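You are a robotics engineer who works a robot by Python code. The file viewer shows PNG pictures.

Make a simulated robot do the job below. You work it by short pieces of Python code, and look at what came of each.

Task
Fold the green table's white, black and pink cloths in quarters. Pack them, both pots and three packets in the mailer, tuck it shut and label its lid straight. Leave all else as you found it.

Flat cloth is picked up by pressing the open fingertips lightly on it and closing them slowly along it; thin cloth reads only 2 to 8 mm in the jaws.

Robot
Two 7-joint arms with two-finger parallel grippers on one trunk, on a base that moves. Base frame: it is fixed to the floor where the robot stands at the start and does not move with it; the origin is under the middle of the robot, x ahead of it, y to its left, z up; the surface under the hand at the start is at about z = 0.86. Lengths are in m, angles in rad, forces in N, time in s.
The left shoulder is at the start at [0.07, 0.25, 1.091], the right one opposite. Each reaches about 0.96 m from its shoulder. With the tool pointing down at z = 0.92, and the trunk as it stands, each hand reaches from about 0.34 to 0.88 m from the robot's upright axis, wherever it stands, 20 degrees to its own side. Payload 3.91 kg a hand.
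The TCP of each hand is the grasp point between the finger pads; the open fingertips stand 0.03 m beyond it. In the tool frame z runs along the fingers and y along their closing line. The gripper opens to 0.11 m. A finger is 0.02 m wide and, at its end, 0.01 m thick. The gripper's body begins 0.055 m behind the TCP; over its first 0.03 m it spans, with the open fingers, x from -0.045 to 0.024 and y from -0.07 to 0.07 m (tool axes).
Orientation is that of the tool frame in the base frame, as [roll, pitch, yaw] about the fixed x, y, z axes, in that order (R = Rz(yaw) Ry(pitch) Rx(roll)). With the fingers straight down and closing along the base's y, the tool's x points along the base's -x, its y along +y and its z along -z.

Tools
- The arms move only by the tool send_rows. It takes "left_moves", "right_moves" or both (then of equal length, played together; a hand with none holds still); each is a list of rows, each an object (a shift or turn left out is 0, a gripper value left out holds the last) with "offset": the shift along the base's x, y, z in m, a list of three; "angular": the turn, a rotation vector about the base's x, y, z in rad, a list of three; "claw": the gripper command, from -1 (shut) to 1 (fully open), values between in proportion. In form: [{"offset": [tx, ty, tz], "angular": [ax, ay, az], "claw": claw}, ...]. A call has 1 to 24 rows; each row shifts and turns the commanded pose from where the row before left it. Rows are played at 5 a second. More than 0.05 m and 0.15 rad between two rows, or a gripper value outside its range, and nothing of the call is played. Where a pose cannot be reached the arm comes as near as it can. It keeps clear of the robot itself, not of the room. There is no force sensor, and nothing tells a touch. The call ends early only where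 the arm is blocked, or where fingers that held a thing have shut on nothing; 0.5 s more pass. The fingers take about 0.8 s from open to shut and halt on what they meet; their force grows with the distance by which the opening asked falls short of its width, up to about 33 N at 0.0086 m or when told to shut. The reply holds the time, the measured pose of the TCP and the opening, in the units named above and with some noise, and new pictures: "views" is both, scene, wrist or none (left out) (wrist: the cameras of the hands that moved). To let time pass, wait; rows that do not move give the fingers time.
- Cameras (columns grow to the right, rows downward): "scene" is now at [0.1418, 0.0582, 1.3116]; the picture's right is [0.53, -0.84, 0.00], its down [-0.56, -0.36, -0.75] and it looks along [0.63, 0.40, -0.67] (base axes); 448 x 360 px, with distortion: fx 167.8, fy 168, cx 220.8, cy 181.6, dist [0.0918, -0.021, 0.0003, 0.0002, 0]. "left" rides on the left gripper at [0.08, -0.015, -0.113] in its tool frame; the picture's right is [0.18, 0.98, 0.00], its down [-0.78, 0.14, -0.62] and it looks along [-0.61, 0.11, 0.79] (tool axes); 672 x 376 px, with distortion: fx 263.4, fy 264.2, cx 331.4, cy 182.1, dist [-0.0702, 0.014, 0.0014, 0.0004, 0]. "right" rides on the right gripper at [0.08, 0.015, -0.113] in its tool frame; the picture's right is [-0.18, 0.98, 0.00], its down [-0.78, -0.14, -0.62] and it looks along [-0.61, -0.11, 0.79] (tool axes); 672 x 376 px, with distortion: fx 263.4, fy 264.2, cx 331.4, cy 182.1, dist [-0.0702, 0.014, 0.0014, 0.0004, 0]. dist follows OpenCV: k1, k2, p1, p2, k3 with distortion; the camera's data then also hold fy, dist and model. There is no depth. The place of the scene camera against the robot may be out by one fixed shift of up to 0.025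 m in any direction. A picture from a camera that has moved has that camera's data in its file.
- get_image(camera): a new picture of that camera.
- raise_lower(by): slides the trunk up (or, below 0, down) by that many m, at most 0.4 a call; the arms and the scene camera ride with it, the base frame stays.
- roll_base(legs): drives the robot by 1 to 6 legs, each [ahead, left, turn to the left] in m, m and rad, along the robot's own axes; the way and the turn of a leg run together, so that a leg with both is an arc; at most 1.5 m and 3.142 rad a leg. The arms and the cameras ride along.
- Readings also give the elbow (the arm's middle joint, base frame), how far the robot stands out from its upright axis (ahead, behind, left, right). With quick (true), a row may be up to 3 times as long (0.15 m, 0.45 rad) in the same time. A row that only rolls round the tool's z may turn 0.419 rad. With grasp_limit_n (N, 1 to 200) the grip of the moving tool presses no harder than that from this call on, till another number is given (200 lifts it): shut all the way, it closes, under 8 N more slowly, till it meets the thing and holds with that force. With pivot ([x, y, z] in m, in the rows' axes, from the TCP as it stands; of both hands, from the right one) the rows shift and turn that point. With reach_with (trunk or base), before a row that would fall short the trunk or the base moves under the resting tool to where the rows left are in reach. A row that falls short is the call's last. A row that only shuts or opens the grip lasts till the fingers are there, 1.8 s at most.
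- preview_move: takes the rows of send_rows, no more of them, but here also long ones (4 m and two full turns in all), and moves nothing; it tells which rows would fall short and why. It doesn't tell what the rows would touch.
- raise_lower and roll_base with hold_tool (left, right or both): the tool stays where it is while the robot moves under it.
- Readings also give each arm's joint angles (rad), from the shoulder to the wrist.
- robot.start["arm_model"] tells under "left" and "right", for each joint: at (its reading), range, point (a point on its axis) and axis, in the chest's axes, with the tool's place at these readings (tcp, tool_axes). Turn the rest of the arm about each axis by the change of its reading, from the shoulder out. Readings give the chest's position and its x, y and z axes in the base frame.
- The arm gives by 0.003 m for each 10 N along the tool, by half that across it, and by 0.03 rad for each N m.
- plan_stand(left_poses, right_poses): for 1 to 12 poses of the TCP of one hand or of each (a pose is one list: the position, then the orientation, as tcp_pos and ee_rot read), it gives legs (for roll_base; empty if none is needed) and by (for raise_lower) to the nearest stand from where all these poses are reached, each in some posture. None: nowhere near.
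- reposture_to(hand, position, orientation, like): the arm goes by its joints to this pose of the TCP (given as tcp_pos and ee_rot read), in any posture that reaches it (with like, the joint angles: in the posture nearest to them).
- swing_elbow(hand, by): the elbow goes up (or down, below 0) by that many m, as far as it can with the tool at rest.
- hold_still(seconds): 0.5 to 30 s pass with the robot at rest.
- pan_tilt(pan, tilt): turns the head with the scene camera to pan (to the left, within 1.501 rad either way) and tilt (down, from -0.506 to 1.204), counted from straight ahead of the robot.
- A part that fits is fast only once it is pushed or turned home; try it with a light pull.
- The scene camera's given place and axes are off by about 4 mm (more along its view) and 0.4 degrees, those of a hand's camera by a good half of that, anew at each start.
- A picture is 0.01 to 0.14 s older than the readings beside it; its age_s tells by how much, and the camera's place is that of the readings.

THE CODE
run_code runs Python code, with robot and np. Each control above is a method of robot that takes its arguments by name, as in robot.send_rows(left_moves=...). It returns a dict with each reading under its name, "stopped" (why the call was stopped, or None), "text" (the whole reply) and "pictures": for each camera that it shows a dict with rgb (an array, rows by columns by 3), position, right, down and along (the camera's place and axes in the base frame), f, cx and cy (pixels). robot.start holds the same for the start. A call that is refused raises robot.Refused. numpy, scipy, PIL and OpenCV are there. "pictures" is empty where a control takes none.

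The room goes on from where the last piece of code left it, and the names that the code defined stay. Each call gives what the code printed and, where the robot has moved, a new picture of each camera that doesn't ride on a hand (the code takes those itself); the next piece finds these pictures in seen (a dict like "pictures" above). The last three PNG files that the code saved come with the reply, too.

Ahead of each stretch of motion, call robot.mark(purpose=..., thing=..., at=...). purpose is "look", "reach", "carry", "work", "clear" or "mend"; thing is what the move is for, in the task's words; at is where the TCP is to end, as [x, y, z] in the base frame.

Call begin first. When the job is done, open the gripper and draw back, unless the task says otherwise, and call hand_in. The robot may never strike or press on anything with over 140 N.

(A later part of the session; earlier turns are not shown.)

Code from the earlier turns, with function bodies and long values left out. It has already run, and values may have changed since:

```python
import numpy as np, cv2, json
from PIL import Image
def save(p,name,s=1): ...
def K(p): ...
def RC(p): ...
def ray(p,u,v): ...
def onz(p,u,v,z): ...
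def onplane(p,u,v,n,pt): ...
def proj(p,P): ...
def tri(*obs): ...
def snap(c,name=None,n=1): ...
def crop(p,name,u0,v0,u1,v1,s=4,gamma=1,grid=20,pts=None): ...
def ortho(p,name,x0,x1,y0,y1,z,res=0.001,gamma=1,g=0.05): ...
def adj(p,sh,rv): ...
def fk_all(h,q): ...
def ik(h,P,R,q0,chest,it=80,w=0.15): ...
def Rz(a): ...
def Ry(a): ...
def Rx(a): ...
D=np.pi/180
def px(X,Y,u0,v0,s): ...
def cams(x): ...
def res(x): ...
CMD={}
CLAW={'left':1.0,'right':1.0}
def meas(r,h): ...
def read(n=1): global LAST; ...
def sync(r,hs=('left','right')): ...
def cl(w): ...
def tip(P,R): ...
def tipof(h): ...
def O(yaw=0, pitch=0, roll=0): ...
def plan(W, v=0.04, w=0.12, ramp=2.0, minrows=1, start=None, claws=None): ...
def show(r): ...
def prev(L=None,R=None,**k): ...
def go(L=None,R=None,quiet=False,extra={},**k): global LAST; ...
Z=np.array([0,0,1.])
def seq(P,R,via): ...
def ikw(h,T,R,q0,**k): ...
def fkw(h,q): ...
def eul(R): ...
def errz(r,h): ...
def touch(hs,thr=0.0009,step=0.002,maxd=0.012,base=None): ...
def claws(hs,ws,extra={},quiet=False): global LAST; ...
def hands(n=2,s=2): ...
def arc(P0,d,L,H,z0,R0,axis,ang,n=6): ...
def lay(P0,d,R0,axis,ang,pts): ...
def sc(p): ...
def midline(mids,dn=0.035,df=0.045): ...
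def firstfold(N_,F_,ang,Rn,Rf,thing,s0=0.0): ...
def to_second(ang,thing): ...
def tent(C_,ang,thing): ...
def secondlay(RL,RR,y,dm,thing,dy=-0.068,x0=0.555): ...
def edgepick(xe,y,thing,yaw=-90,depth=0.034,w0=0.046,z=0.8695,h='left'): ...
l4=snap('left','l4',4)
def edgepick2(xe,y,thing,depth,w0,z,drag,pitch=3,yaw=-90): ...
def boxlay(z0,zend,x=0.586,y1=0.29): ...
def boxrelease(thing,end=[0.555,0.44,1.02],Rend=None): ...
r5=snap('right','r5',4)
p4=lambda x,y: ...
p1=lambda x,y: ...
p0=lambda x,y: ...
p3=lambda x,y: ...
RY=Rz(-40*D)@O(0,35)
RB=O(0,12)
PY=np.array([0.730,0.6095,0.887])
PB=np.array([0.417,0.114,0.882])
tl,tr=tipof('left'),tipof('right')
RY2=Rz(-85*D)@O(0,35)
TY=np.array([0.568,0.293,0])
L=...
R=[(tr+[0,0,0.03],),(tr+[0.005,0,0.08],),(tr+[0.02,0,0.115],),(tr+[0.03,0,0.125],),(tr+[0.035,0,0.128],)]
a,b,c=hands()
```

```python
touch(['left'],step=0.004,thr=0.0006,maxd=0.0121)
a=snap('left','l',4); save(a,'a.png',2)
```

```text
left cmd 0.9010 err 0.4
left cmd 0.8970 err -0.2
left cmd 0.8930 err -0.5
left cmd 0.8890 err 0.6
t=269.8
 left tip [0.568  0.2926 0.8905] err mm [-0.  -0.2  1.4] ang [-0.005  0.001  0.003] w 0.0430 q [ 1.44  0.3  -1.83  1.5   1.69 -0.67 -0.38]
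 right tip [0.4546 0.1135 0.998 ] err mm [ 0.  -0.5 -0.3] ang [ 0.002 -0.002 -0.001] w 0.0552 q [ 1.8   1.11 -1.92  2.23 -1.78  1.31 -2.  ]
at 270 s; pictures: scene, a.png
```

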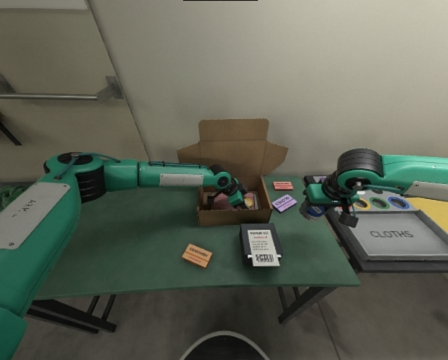

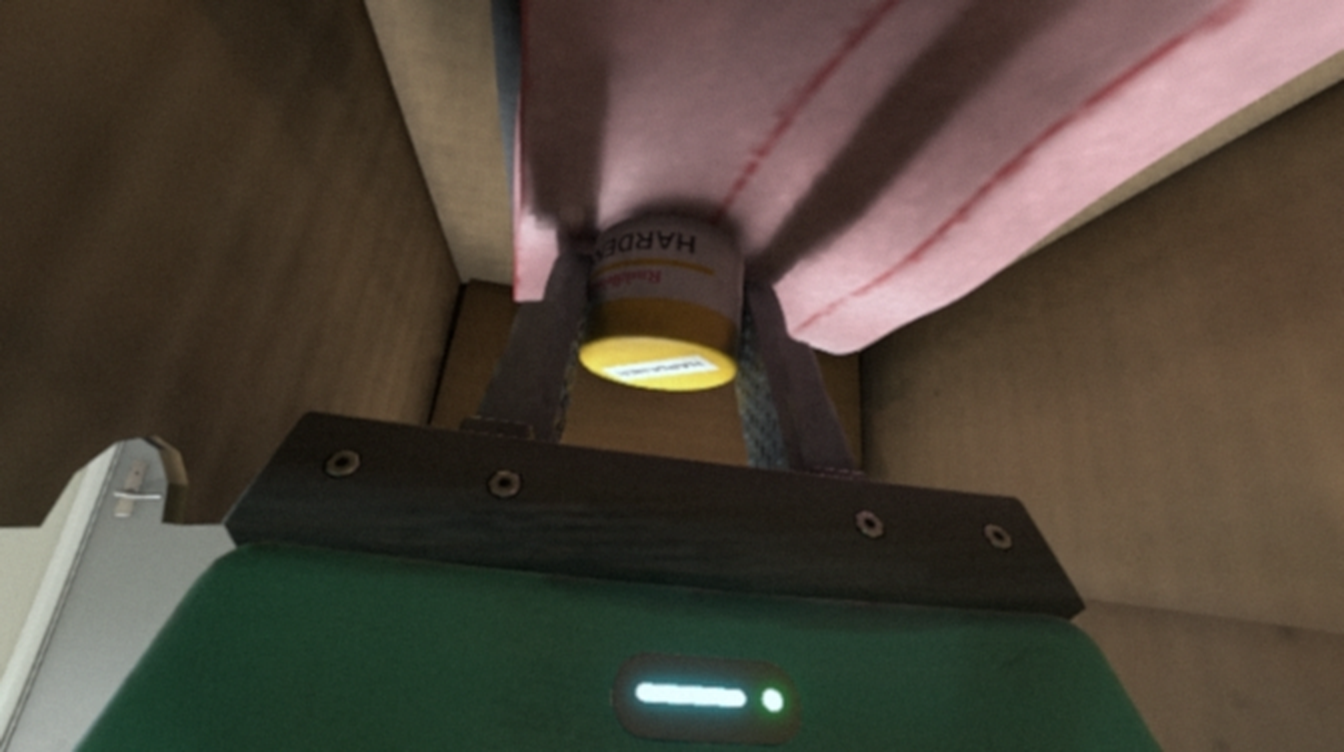

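```python
tl,tr=tipof('left'),tipof('right')
robot.mark(purpose='clear',thing='pots',at=[0.54,0.44,1.04])
claws(['left'],[0.056,0.056],quiet=True)
RA=O(-110); TB=np.array([0.6245,0.301,0])
go(L=[(tl+[0,0.015,0.045],),([0.55,0.39,1.0],Rz(-90*D)@O(0,25),0.07)],v=[0.02,0.04],quiet=True)
L=[([0.45,0.49,0.99],Rz(-100*D)@O(0,12),0.075),([0.38,0.495,0.955],RA),([0.37,0.493,0.93],RA),([0.368,0.492,0.92],RA)]
R=[([0.53,0.19,1.0],),([0.61,0.285,0.99],),(TB+0.94*Z,),(TB+0.888*Z,)]
prev(L=L,R=R)
robot.mark(purpose='carry',thing='pots',at=tip(TB+0.885*Z,RB).tolist())
go(L=L,R=R,v=[0.04,0.04,0.03,0.015],quiet=True)
touch(['right'],step=0.003,thr=0.0006,maxd=0.0089)
a,b,c=hands()
```

```text
12 rows: every row is in reach
right cmd 0.8850 err 0.0
right cmd 0.8820 err 0.9
t=278.1
 left tip [0.3675 0.4915 0.9206] err mm [-0.4 -0.3  0.6] ang [-0.006  0.004  0.001] w 0.0749 q [ 1.74  0.52 -2.06  2.22  1.44 -1.16 -0.22]
 right tip [0.6247 0.3022 0.8826] err mm [0.  1.2 0.6] ang [-0.002 -0.006  0.   ] w 0.0552 q [ 1.55  0.43 -1.91  1.54 -1.8   1.13 -1.94]
at 278 s; pictures: scene, a.png, b.png
```

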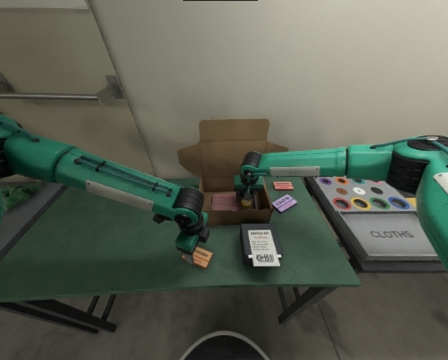

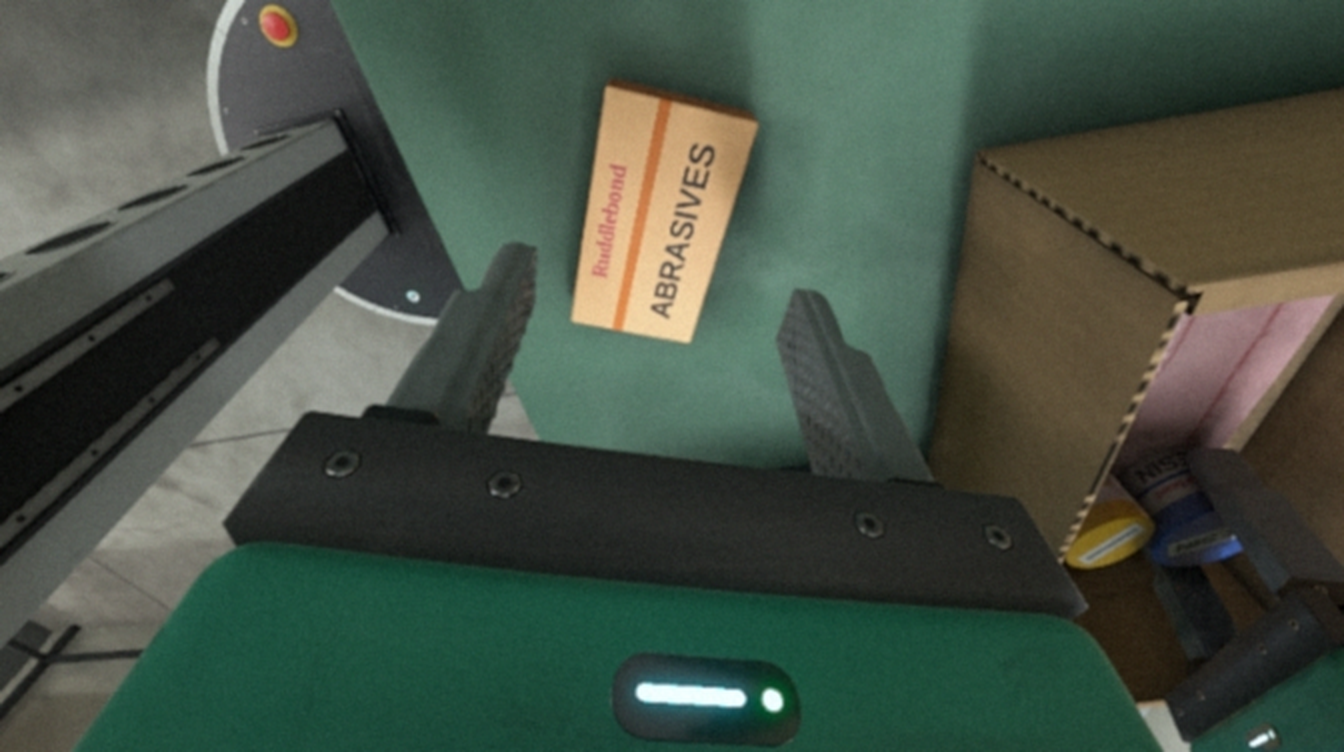

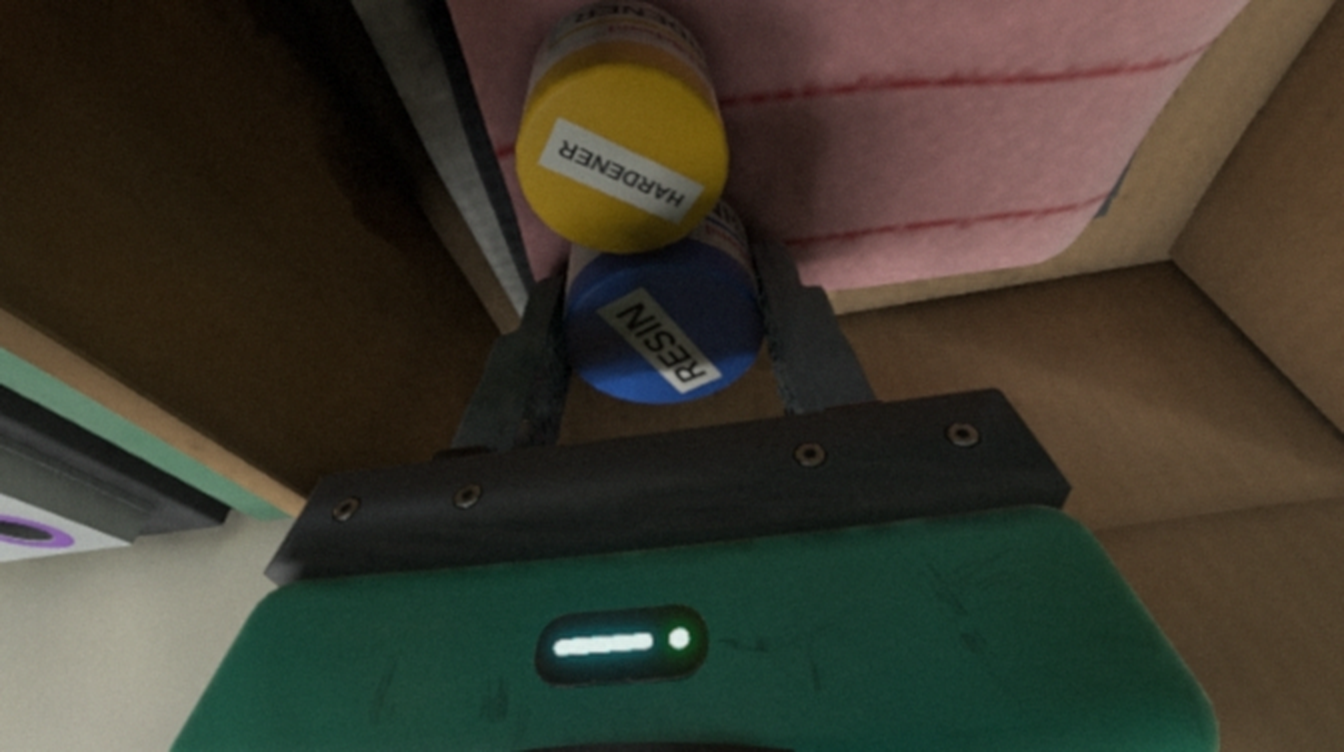

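```python
a,b,s=hands()
print(tipof('left'),tipof('right'),CLAW)
save(s,'s.png',2)
```

```text
[0.368 0.492 0.92 ] [0.6245 0.301  0.882 ] {'left': 0.36363636363636354, 'right': -1.0}
at 278 s; pictures: a.png, b.png, s.png
```

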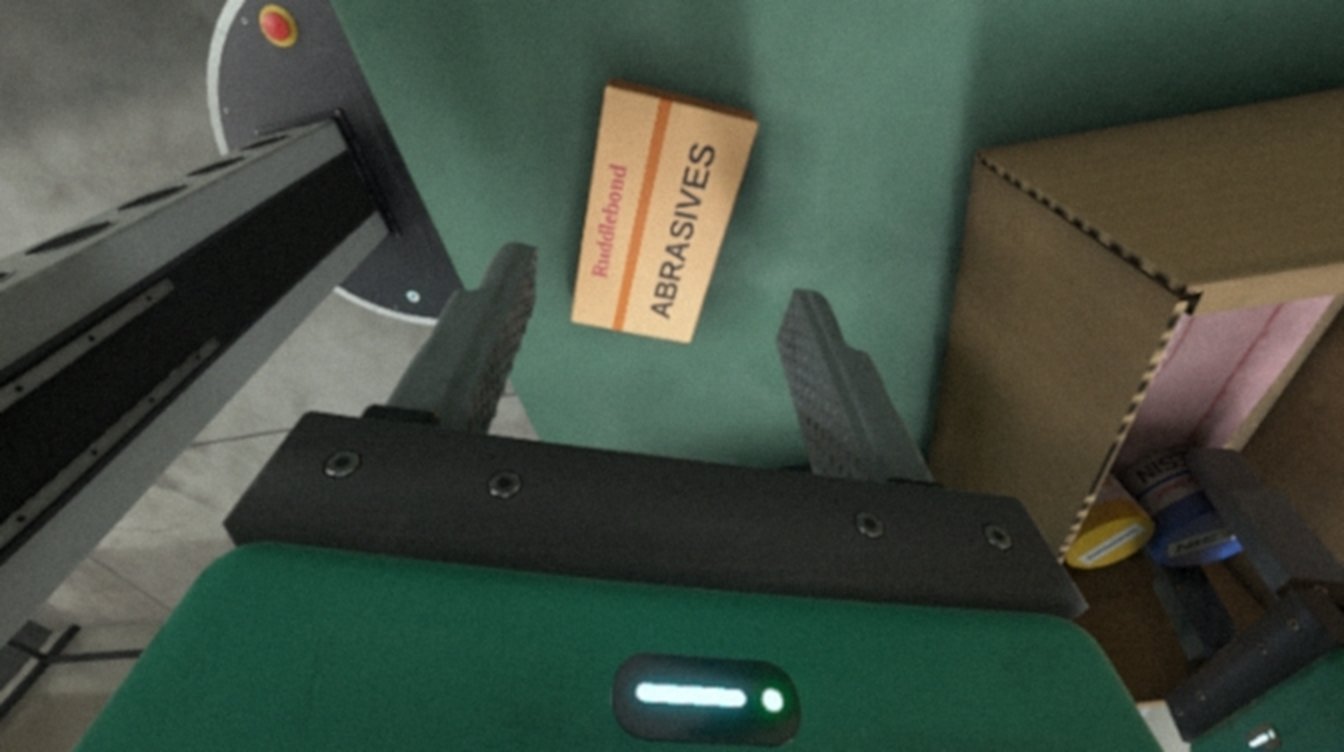

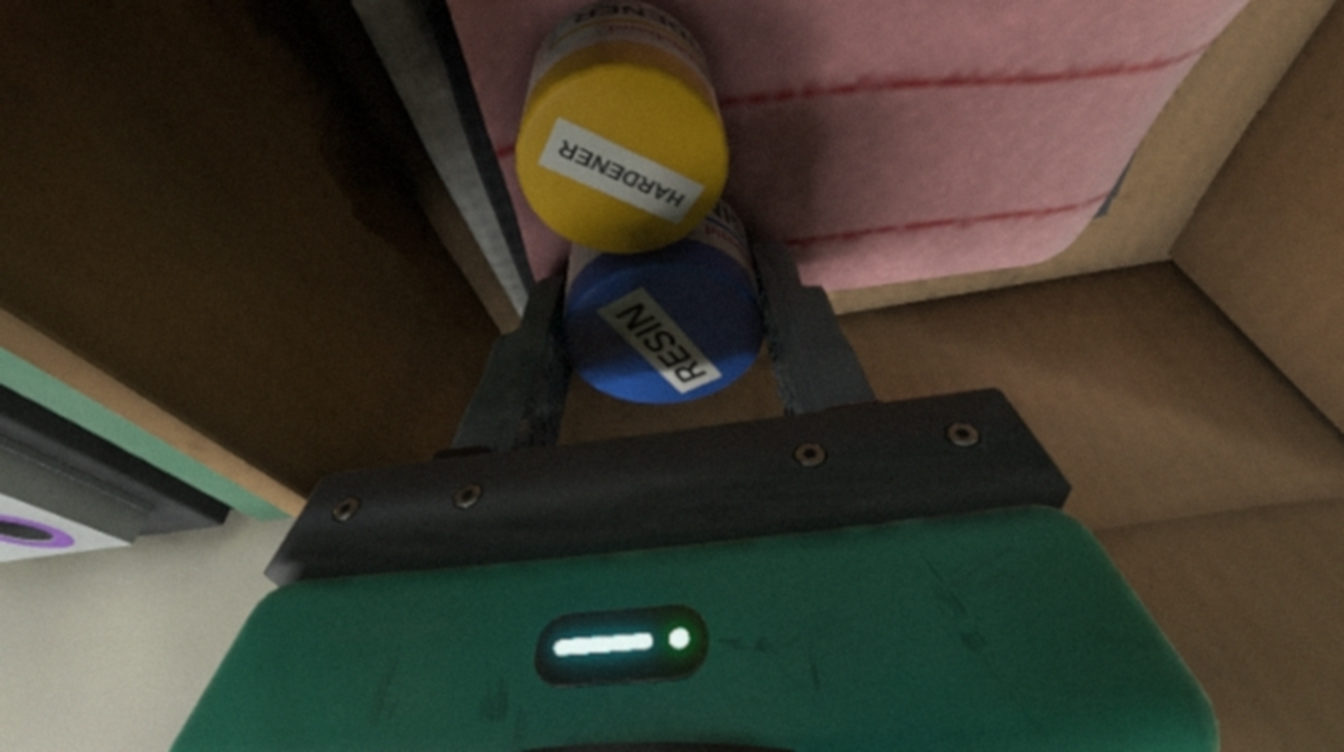

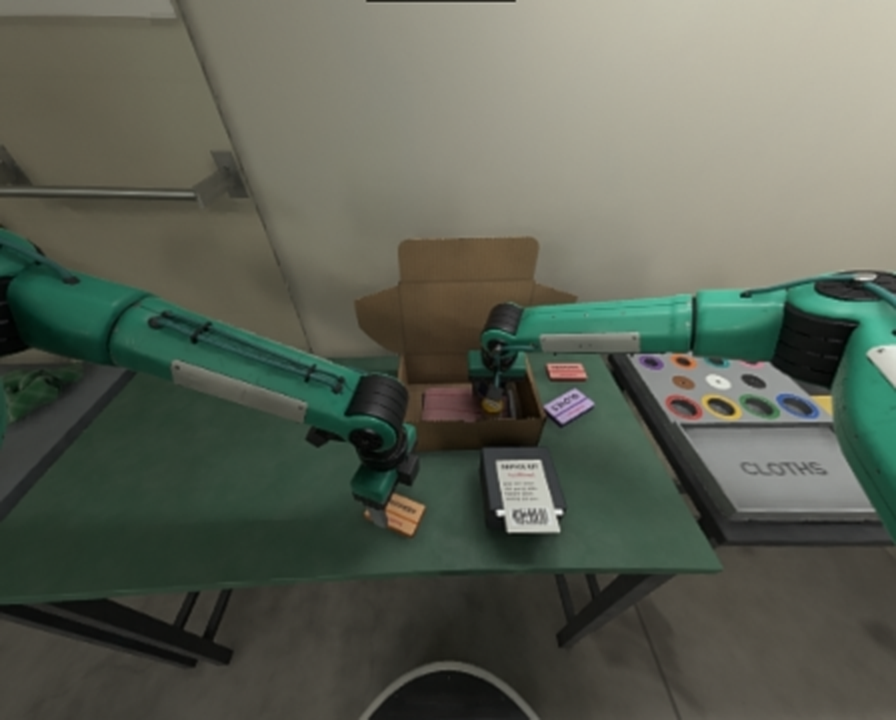

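```python
C=np.array([onz(a,*px(u,v,0,0,2),0.878) for u,v in [(607,84),(758,124),(690,343),(571,320)]]);print(C,C.mean(0))
d=(C[0]+C[1]-C[2]-C[3])/2;print(d,np.degrees(np.arctan2(d[1],d[0])),np.linalg.norm(C[0]-C[1]),np.linalg.norm(C[2]-C[3]))
print(CMD['left'][1])
```

```text
[[0.3586 0.5441 0.878 ]
 [0.4052 0.5239 0.878 ]
 [0.3706 0.4389 0.878 ]
 [0.3231 0.4589 0.878 ]] [0.3644 0.4914 0.878 ]
[0.0351 0.085  0.    ] 67.59936009521327 0.05075975108261935 0.05150957715822263
[[ 0.342   0.9397  0.    ]
 [ 0.9397 -0.342   0.    ]
 [ 0.      0.     -1.    ]]
at 278 s; pictures: none, as the robot has not moved
```

```python
RA=O(-112.4); RG=O(-56.5)
robot.mark(purpose='clear',thing='blue pot',at=[0.595,0.302,1.01])
claws(['right'],[0.068],quiet=True)
go(L=[((0.3644,0.4914,0.90),RA,0.075),((0.3644,0.4914,0.8675),RA,0.075)],
   R=[((0.618,0.302,0.925),RB,0.068),((0.595,0.298,0.985),O(-5,9),0.07)],v=0.03)
robot.mark(purpose='reach',thing='abrasives packet',at=[0.3644,0.4914,0.8975])
claws(['left'],[0.0])
a,b,s=hands()
```

```text
t=280.3
 left tip [0.3639 0.4908 0.8679] err mm [-0.5 -0.7  0.4] ang [ 0.002 -0.     0.002] w 0.0749 q [ 1.65  0.48 -2.13  2.18  1.31 -1.11 -0.22]
 right tip [0.5955 0.2989 0.9845] err mm [ 0.4  1.  -0.5] ang [-0.003 -0.002 -0.001] w 0.0682 q [ 1.69  0.49 -1.83  1.67 -1.64  1.3  -1.86]
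t=281.9
 left tip [0.3636 0.4907 0.8683] err mm [-0.6 -0.7  0.8] ang [0.    0.006 0.   ] w 0.0485 q [ 1.65  0.48 -2.13  2.18  1.31 -1.11 -0.22]
 right tip [0.5954 0.299  0.9843] err mm [ 0.3  1.1 -0.7] ang [-0.003 -0.002  0.   ] w 0.0682 q [ 1.69  0.49 -1.83  1.67 -1.64  1.3  -1.86]
at 282 s; pictures: scene, a.png, b.png
```

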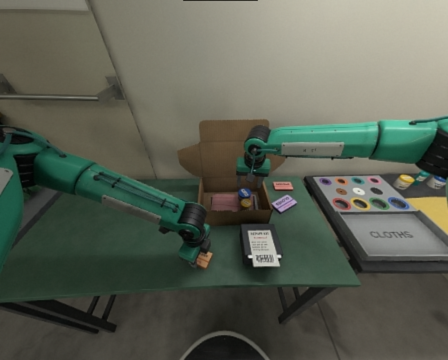

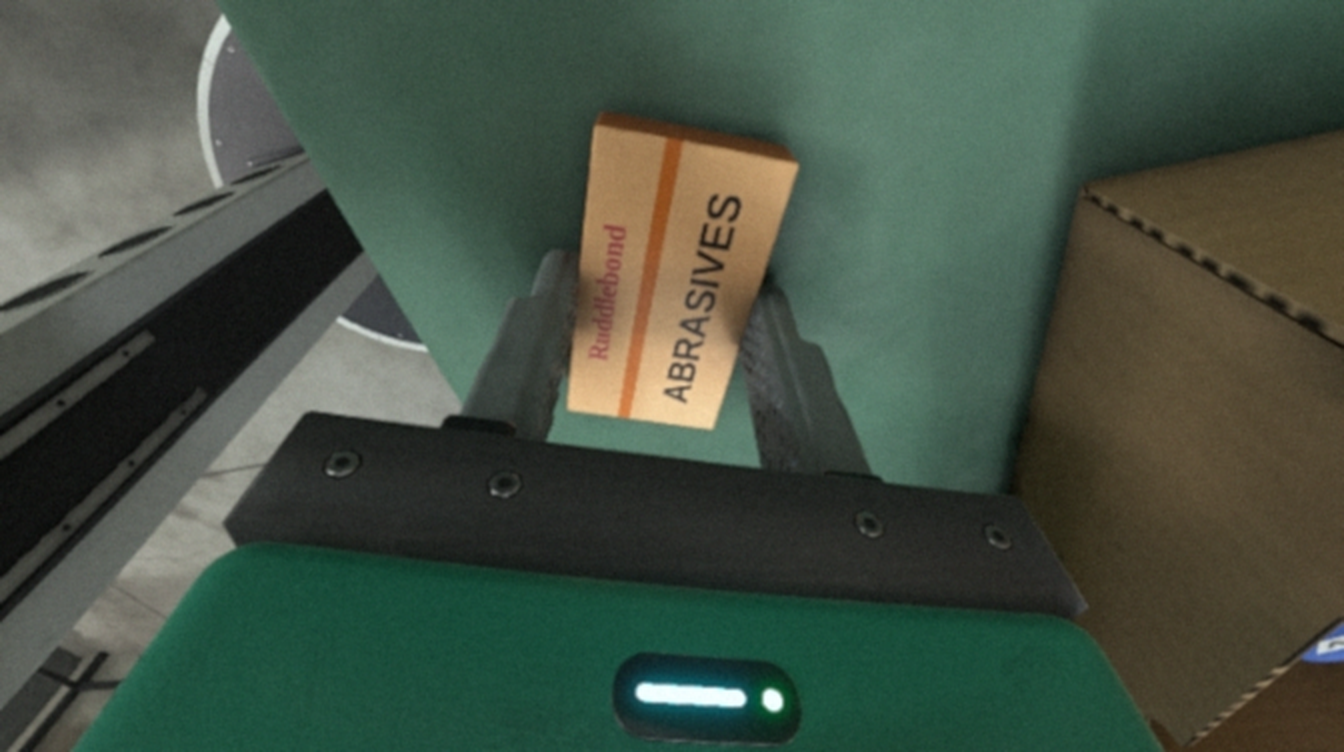

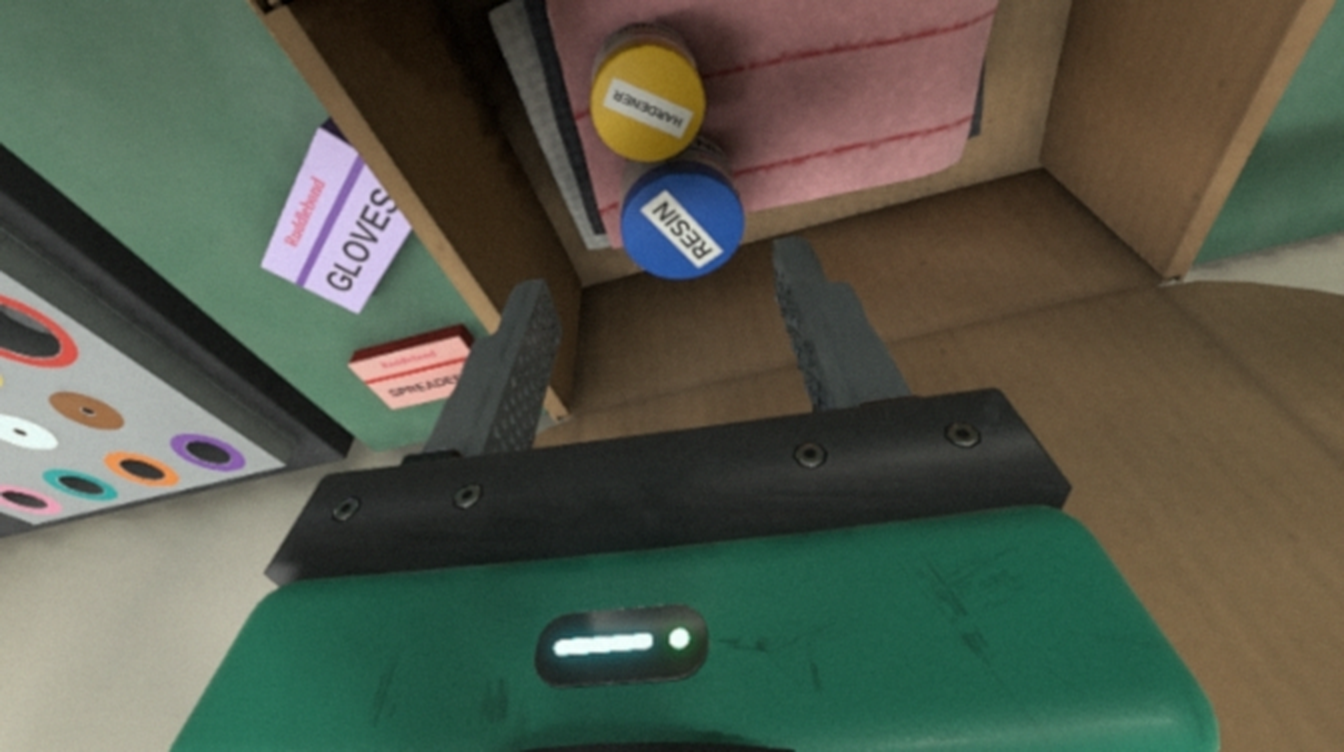

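```python
G=np.array([onz(b,*px(u,v,0,0,2),0.872) for u,v in [(320,127),(262,265),(358,313)]]);print(G,(G[0]+G[2])/2, np.degrees(np.arctan2(*(G[1]-G[0])[[1,0]])))
S=np.array([onz(b,*px(u,v,0,0,2),0.870) for u,v in [(349,365),(392,410),(462,335)]]);print(S)
ortho(b,'o.png',0.45,0.78,0.02,0.55,0.875,0.0005,0.8)
RP=O(-90)
Lw=[((0.366,0.49,0.93),RA,None),((0.42,0.475,0.99),O(-105),None),((0.53,0.425,0.992),O(-95),None),((0.587,0.40,0.96),RP,None),((0.587,0.40,0.915),RP,None)]
Rw=[((0.58,0.25,0.995),O(-15,6),0.075),((0.572,0.18,0.995),O(-35,2),0.078),((0.585,0.135,0.975),RG,0.08),((0.593,0.13,0.94),RG,0.08),((0.593,0.13,0.915),RG,0.08)]
_=prev(L=Lw,R=Rw)
```

```text
[[0.5465 0.1557 0.872 ]
 [0.5999 0.0716 0.872 ]
 [0.6461 0.1003 0.872 ]] [0.5963 0.128  0.872 ] -57.59198460676251
[[0.684  0.0626 0.87  ]
 [0.7336 0.0607 0.87  ]
 [0.6826 0.1492 0.87  ]]
13 rows: every row is in reach
at 282 s; pictures: scene, o.png
```

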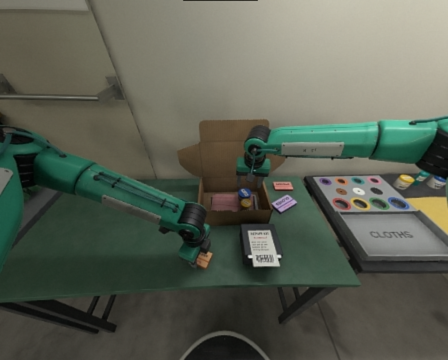

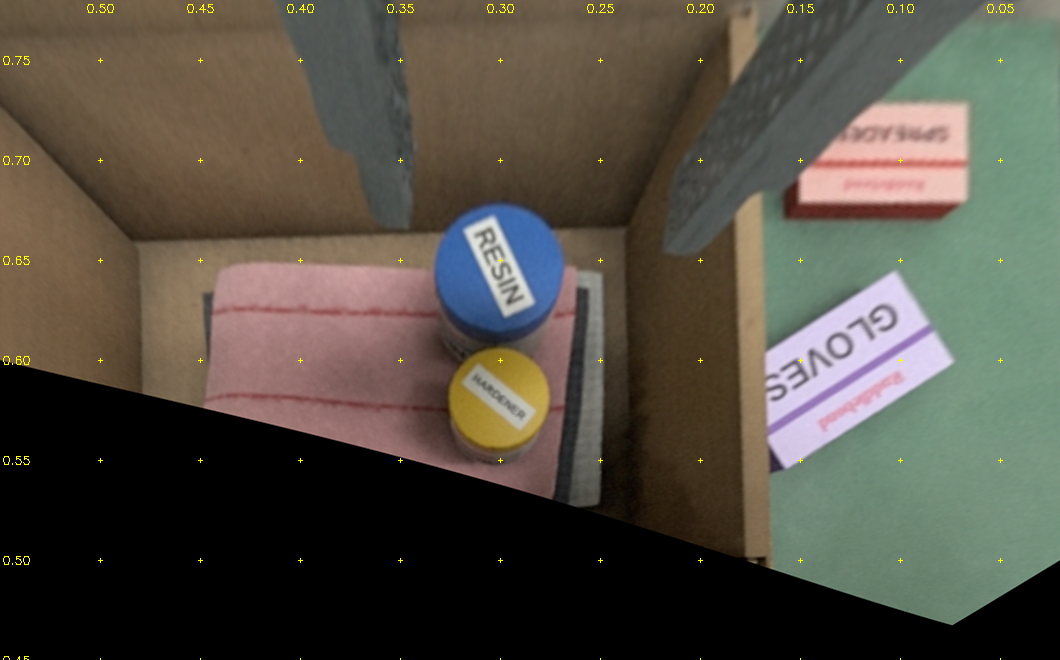

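```python
RG=O(-57.3)
Lw=[((0.366,0.49,0.93),RA,None),((0.42,0.475,0.992),O(-105),None),((0.54,0.42,0.992),O(-95),None),((0.587,0.394,0.96),RP,None),((0.587,0.393,0.895),RP,None)]
Rw=[((0.58,0.25,0.995),O(-15,6),0.075),((0.572,0.18,0.995),O(-35,2),0.078),((0.585,0.135,0.975),RG,0.08),((0.595,0.129,0.94),RG,0.08),((0.596,0.128,0.90),RG,0.08)]
robot.mark(purpose='carry',thing='abrasives packet',at=[0.587,0.393,0.912])
go(L=Lw,R=Rw,v=0.035)
a,b,s=hands()
```

```text
t=285.9
 left tip [0.5864 0.393  0.8951] err mm [-0.5  0.1  0.1] ang [-0.002  0.004  0.   ] w 0.0485 q [ 1.62  0.19 -1.97  1.39  1.69 -1.19 -0.4 ]
 right tip [0.5958 0.1282 0.8986] err mm [-0.2  0.2 -1.4] ang [-0.001  0.001  0.001] w 0.0782 q [ 1.58  0.75 -1.9   1.57 -1.57  1.25 -1.33]
at 286 s; pictures: scene, a.png, b.png
```

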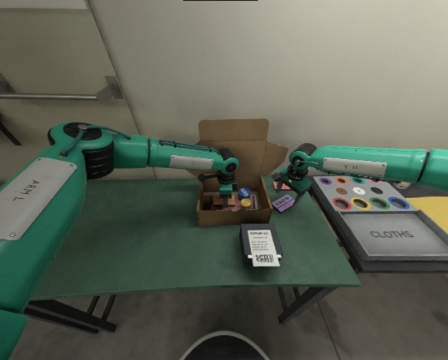

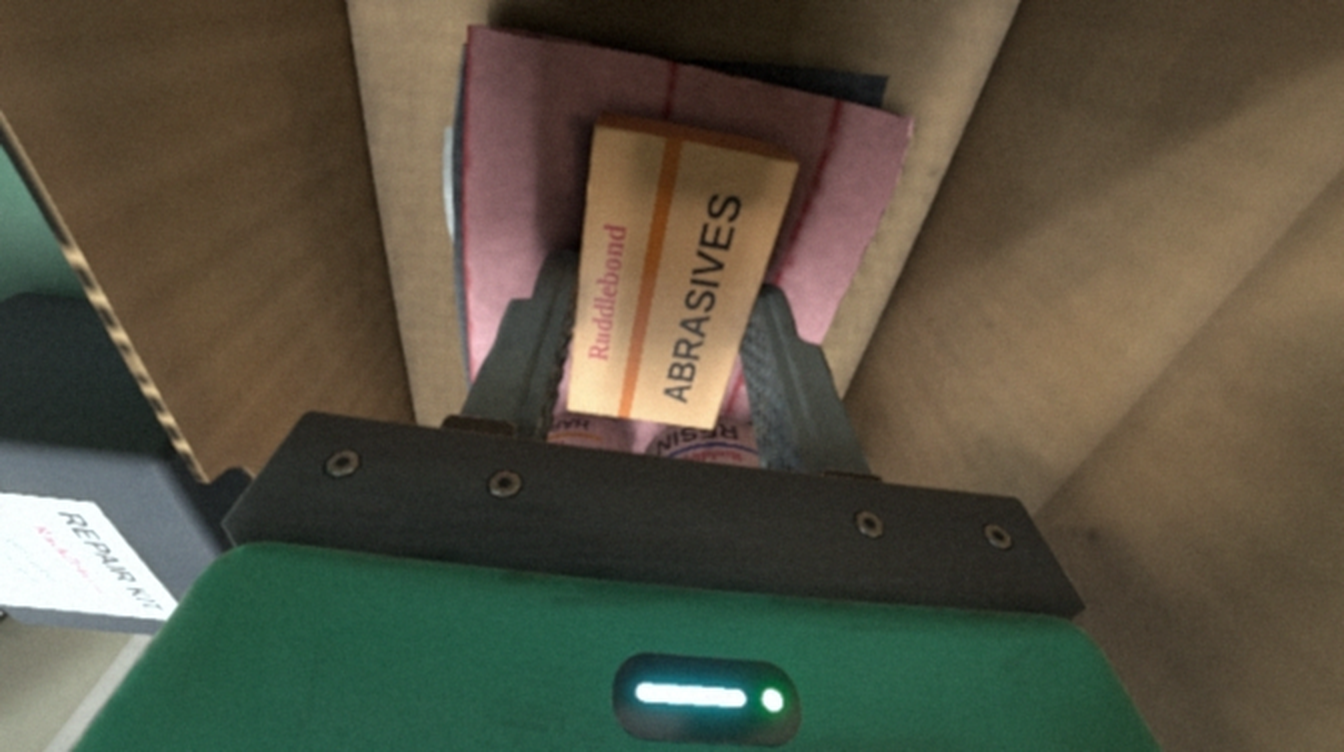

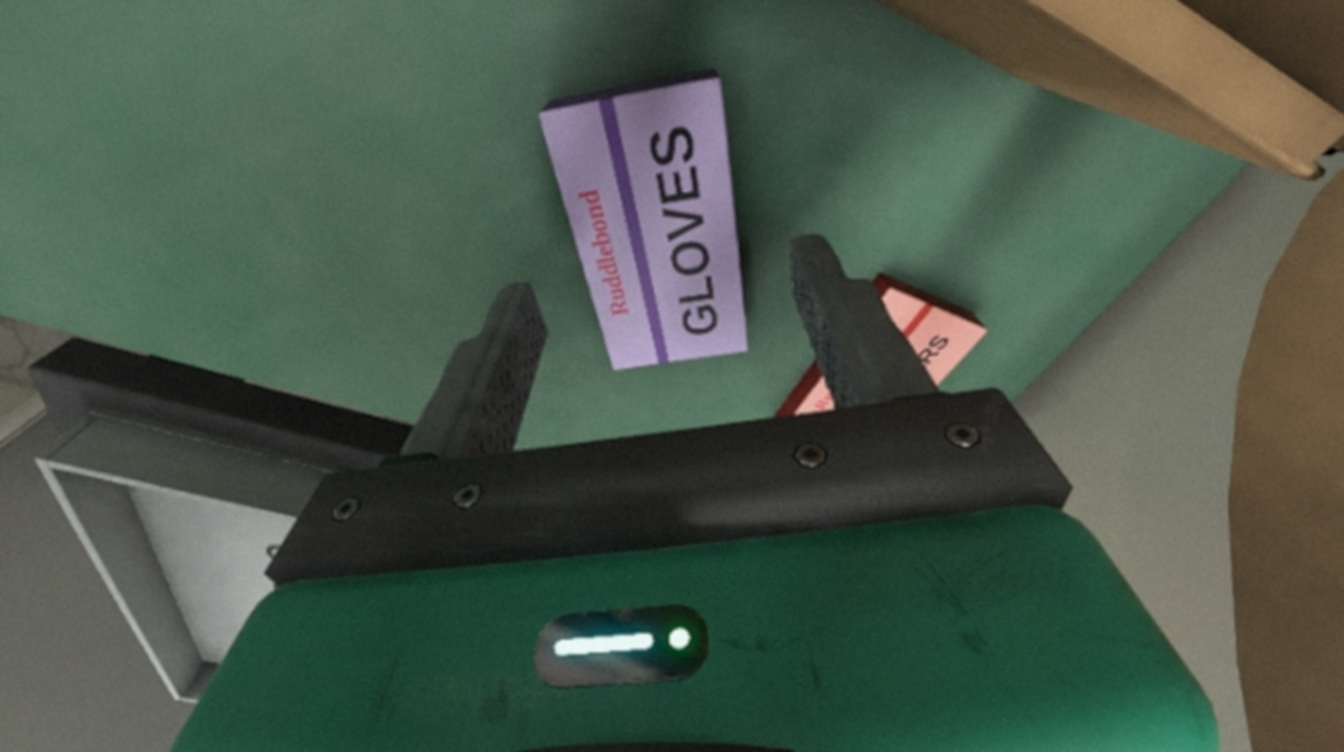

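```python
G=np.array([onz(b,*px(u,v,0,0,2),0.872) for u,v in [(540,114),(719,78),(747,350),(613,369)]]);print(G,G.mean(0))
d=(G[2]+G[3]-G[0]-G[1])/2; yg=np.degrees(np.arctan2(d[1],d[0])); print(yg,np.linalg.norm(d))
gc=G.mean(0); assert np.linalg.norm(gc[:2]-[0.596,0.128])<0.008 and abs(yg+57.3)<4
RG=O(yg)
go(L=[((0.587,0.393,0.8835),RP,None)],R=[((gc[0],gc[1],0.863),RG,0.078)],v=0.02)
```

```text
[[0.5443 0.1561 0.872 ]
 [0.5901 0.1856 0.872 ]
 [0.6436 0.1015 0.872 ]
 [0.5973 0.0718 0.872 ]] [0.5938 0.1287 0.872 ]
-57.700394918454684 0.09966585450401466
t=287.2
 left tip [0.5861 0.3928 0.8834] err mm [-0.8 -0.1 -0.1] ang [-0.002  0.004  0.   ] w 0.0485 q [ 1.61  0.18 -1.99  1.38  1.69 -1.17 -0.4 ]
 right tip [0.5939 0.1285 0.8621] err mm [ 0.1 -0.2 -0.9] ang [-0.001  0.001  0.001] w 0.0782 q [ 1.52  0.74 -1.91  1.55 -1.6   1.2  -1.32]
at 287 s; pictures: scene
```

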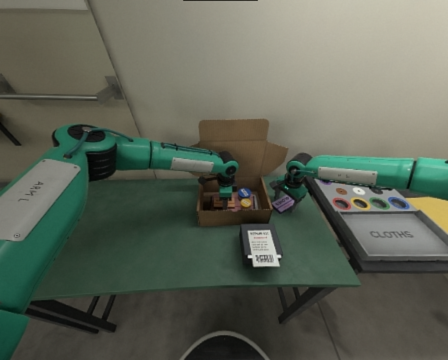

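```python
robot.mark(purpose='reach',thing='gloves packet',at=[gc[0],gc[1],0.893])
r=robot.send_rows(left_moves=[{'claw':cl(0.064)}],right_moves=[{'claw':-1}]); LAST=r; CLAW['left']=cl(0.064); CLAW['right']=-1; show(r)
RWL=O(-88.5,0,-25)
Lw=[((0.587,0.393,0.93),RP,0.064),((0.58,0.43,1.02),O(-90,0,-5),0.06),((0.585,0.54,1.12),O(-90,0,-18),0.05),((0.635,0.59,1.165),RWL,0.045),((0.668,0.592,1.168),RWL,0.045),((0.672,0.587,1.158),RWL,0.045)]
Rw=[((gc[0],gc[1],0.90),RG,None),((0.582,0.14,0.97),O(-62),None),((0.575,0.22,0.995),O(-75),None),((0.582,0.35,0.99),O(-88),None),((0.587,0.392,0.95),RP,None),((0.587,0.392,0.905),RP,None)]
_=prev(L=Lw,R=Rw,v=0.035)
a,b,s=hands()
def oplane(p,name,x,y0,y1,z0,z1,res=0.0005,gamma=1,g=0.02,yaw=1.5):
    ys=np.arange(y1,y0,-res); zs=np.arange(z1,z0,-res); Zg,Yg=np.meshgrid(zs,ys,indexing='ij')
    P=np.stack([x-(Yg.ravel()-0.37)*np.tan(yaw*D),Yg.ravel(),Zg.ravel()],1)
    uv=proj(p,P); q=(P-p['position'])@RC(p); bad=(q[:,2]<=0)|(np.hypot(q[:,0],q[:,1])/np.maximum(q[:,2],1e-6)>1.9); uv[bad]=-10
    uv=uv.reshape(Yg.shape+(2,)).astype(np.float32); im=cv2.remap(p['rgb'],uv[...,0],uv[...,1],cv2.INTER_CUBIC)
    if gamma!=1: im=(255*(im/255.)**gamma).astype(np.uint8)
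    for z in np.arange(np.ceil(z0/g)*g,z1,g):
        r=int(round((z1-z)/res)); cv2.putText(im,'%.2f'%z,(2,r+4),0,0.4,(255,255,0),1)
        for y in np.arange(np.ceil(y0/g)*g,y1,g): cv2.drawMarker(im,(int(round((y1-y)/res)),r),(255,255,0),0,3,1)
    for y in np.arange(np.ceil(y0/g)*g,y1,g): cv2.putText(im,'%.2f'%y,(int(round((y1-y)/res))-14,12),0,0.35,(255,255,0),1)
    Image.fromarray(im).save(name)
oplane(s,'o.png',0.677,0.12,0.62,0.90,1.25,gamma=0.8)
```

```text
t=289.3
 left tip [0.586  0.3929 0.8834] err mm [-0.8 -0.1 -0.1] ang [-0.     0.006  0.   ] w 0.0636 q [ 1.61  0.18 -1.99  1.38  1.69 -1.17 -0.4 ]
 right tip [0.5942 0.1287 0.8622] err mm [ 0.5 -0.  -0.8] ang [-0.     0.004  0.   ] w 0.0533 q [ 1.52  0.74 -1.91  1.54 -1.6   1.2  -1.32]
18 rows: every row is in reach
at 289 s; pictures: scene, a.png, b.png, o.png
```

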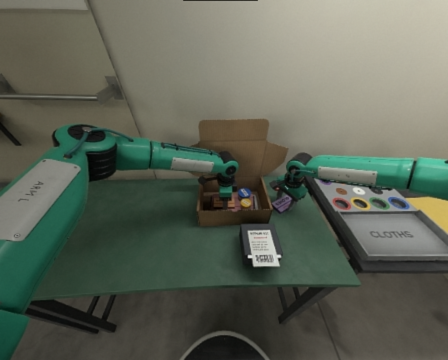

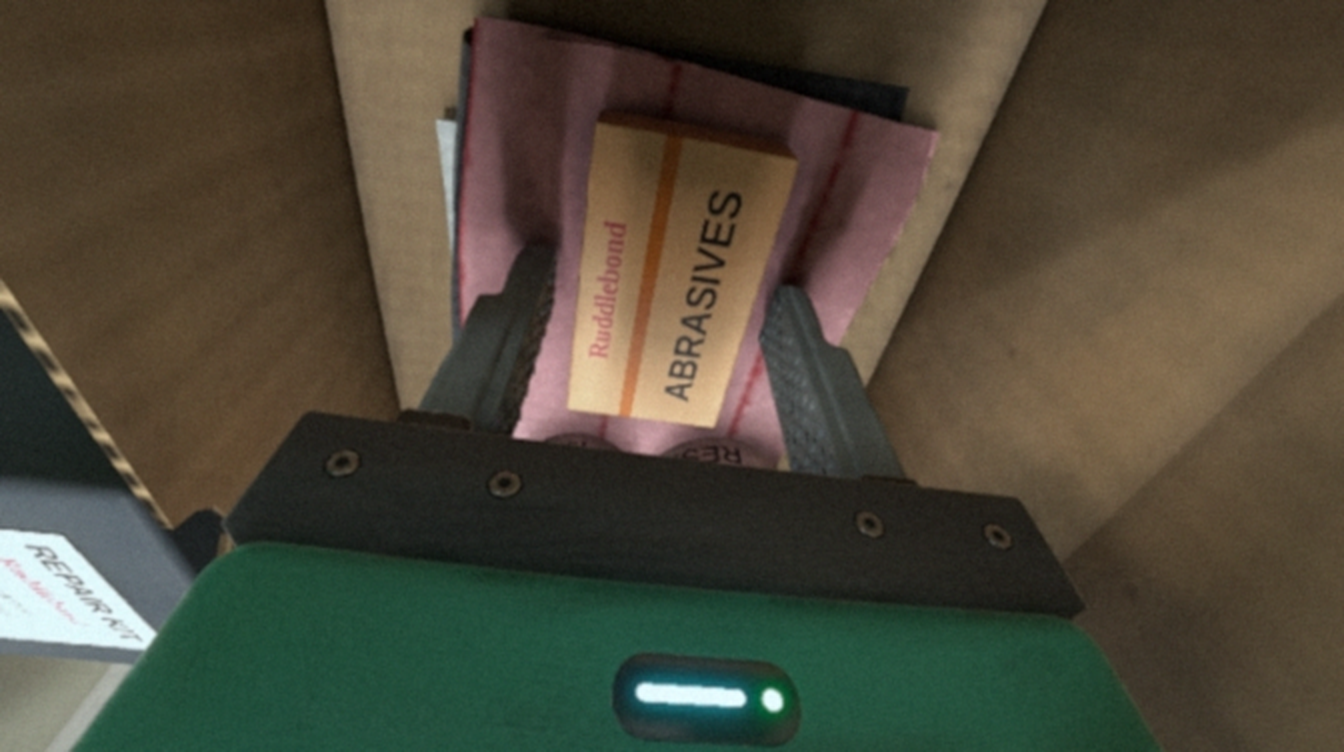

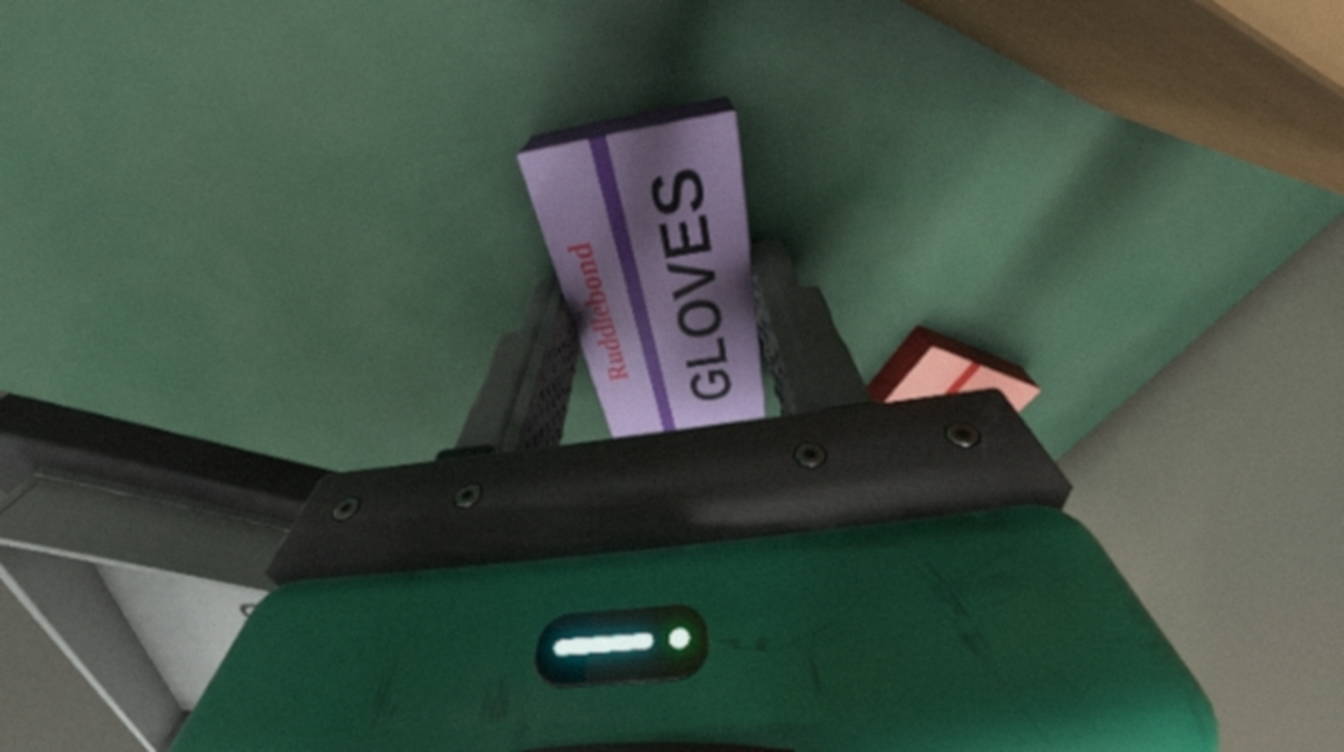

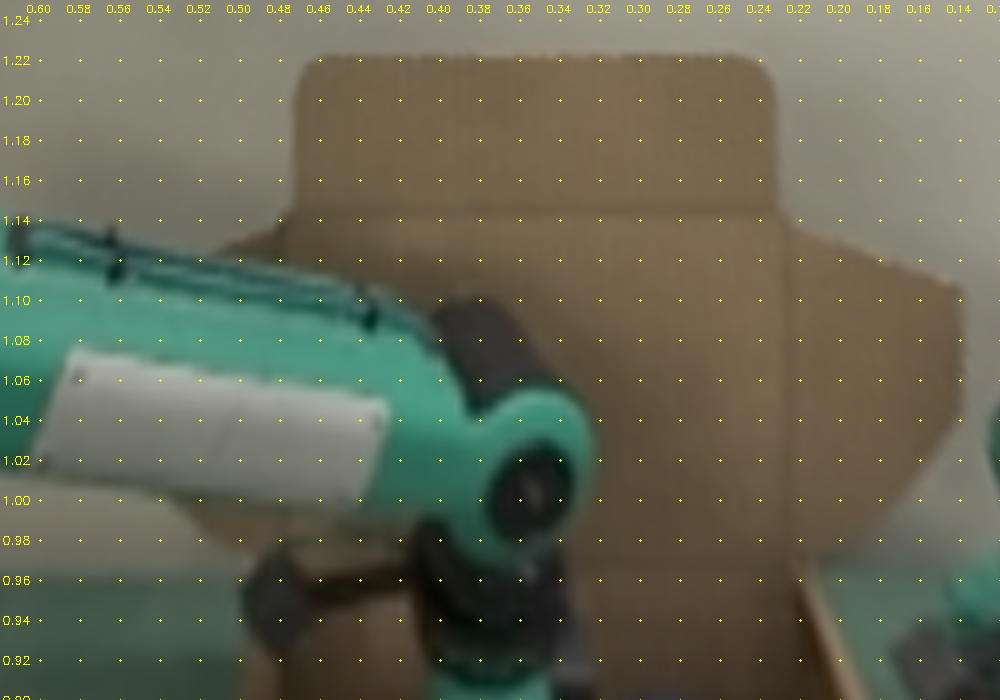

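```python
Lw=[((0.587,0.393,0.93),RP,0.064),((0.58,0.43,1.02),O(-90,0,-5),0.06),((0.585,0.54,1.12),O(-90,0,-18),0.05),((0.635,0.582,1.165),RWL,0.045),((0.666,0.583,1.168),RWL,0.045),((0.670,0.579,1.160),RWL,0.045)]
Rw=[((gc[0],gc[1],0.90),RG,None),((0.582,0.14,0.97),O(-62),None),((0.575,0.22,0.995),O(-75),None),((0.582,0.35,0.99),O(-88),None),((0.587,0.392,0.95),RP,None),((0.587,0.392,0.905),RP,None)]
robot.mark(purpose='carry',thing='gloves packet',at=[0.587,0.392,0.922])
go(L=Lw,R=Rw,v=0.035)
a,b,s=hands()
```

```text
t=294.1
 left tip [0.6697 0.5781 1.1609] err mm [-0.4 -0.8  0.9] ang [-0.003 -0.002  0.001] w 0.0446 q [ 1.83  0.65 -1.69  1.28  2.11 -1.4  -0.92]
 right tip [0.5871 0.3921 0.9045] err mm [ 0.2  0.2 -0.5] ang [-0.004  0.004  0.001] w 0.0533 q [ 1.57  0.23 -1.87  1.41 -1.53  1.28 -0.4 ]
at 294 s; pictures: scene, a.png, b.png
```

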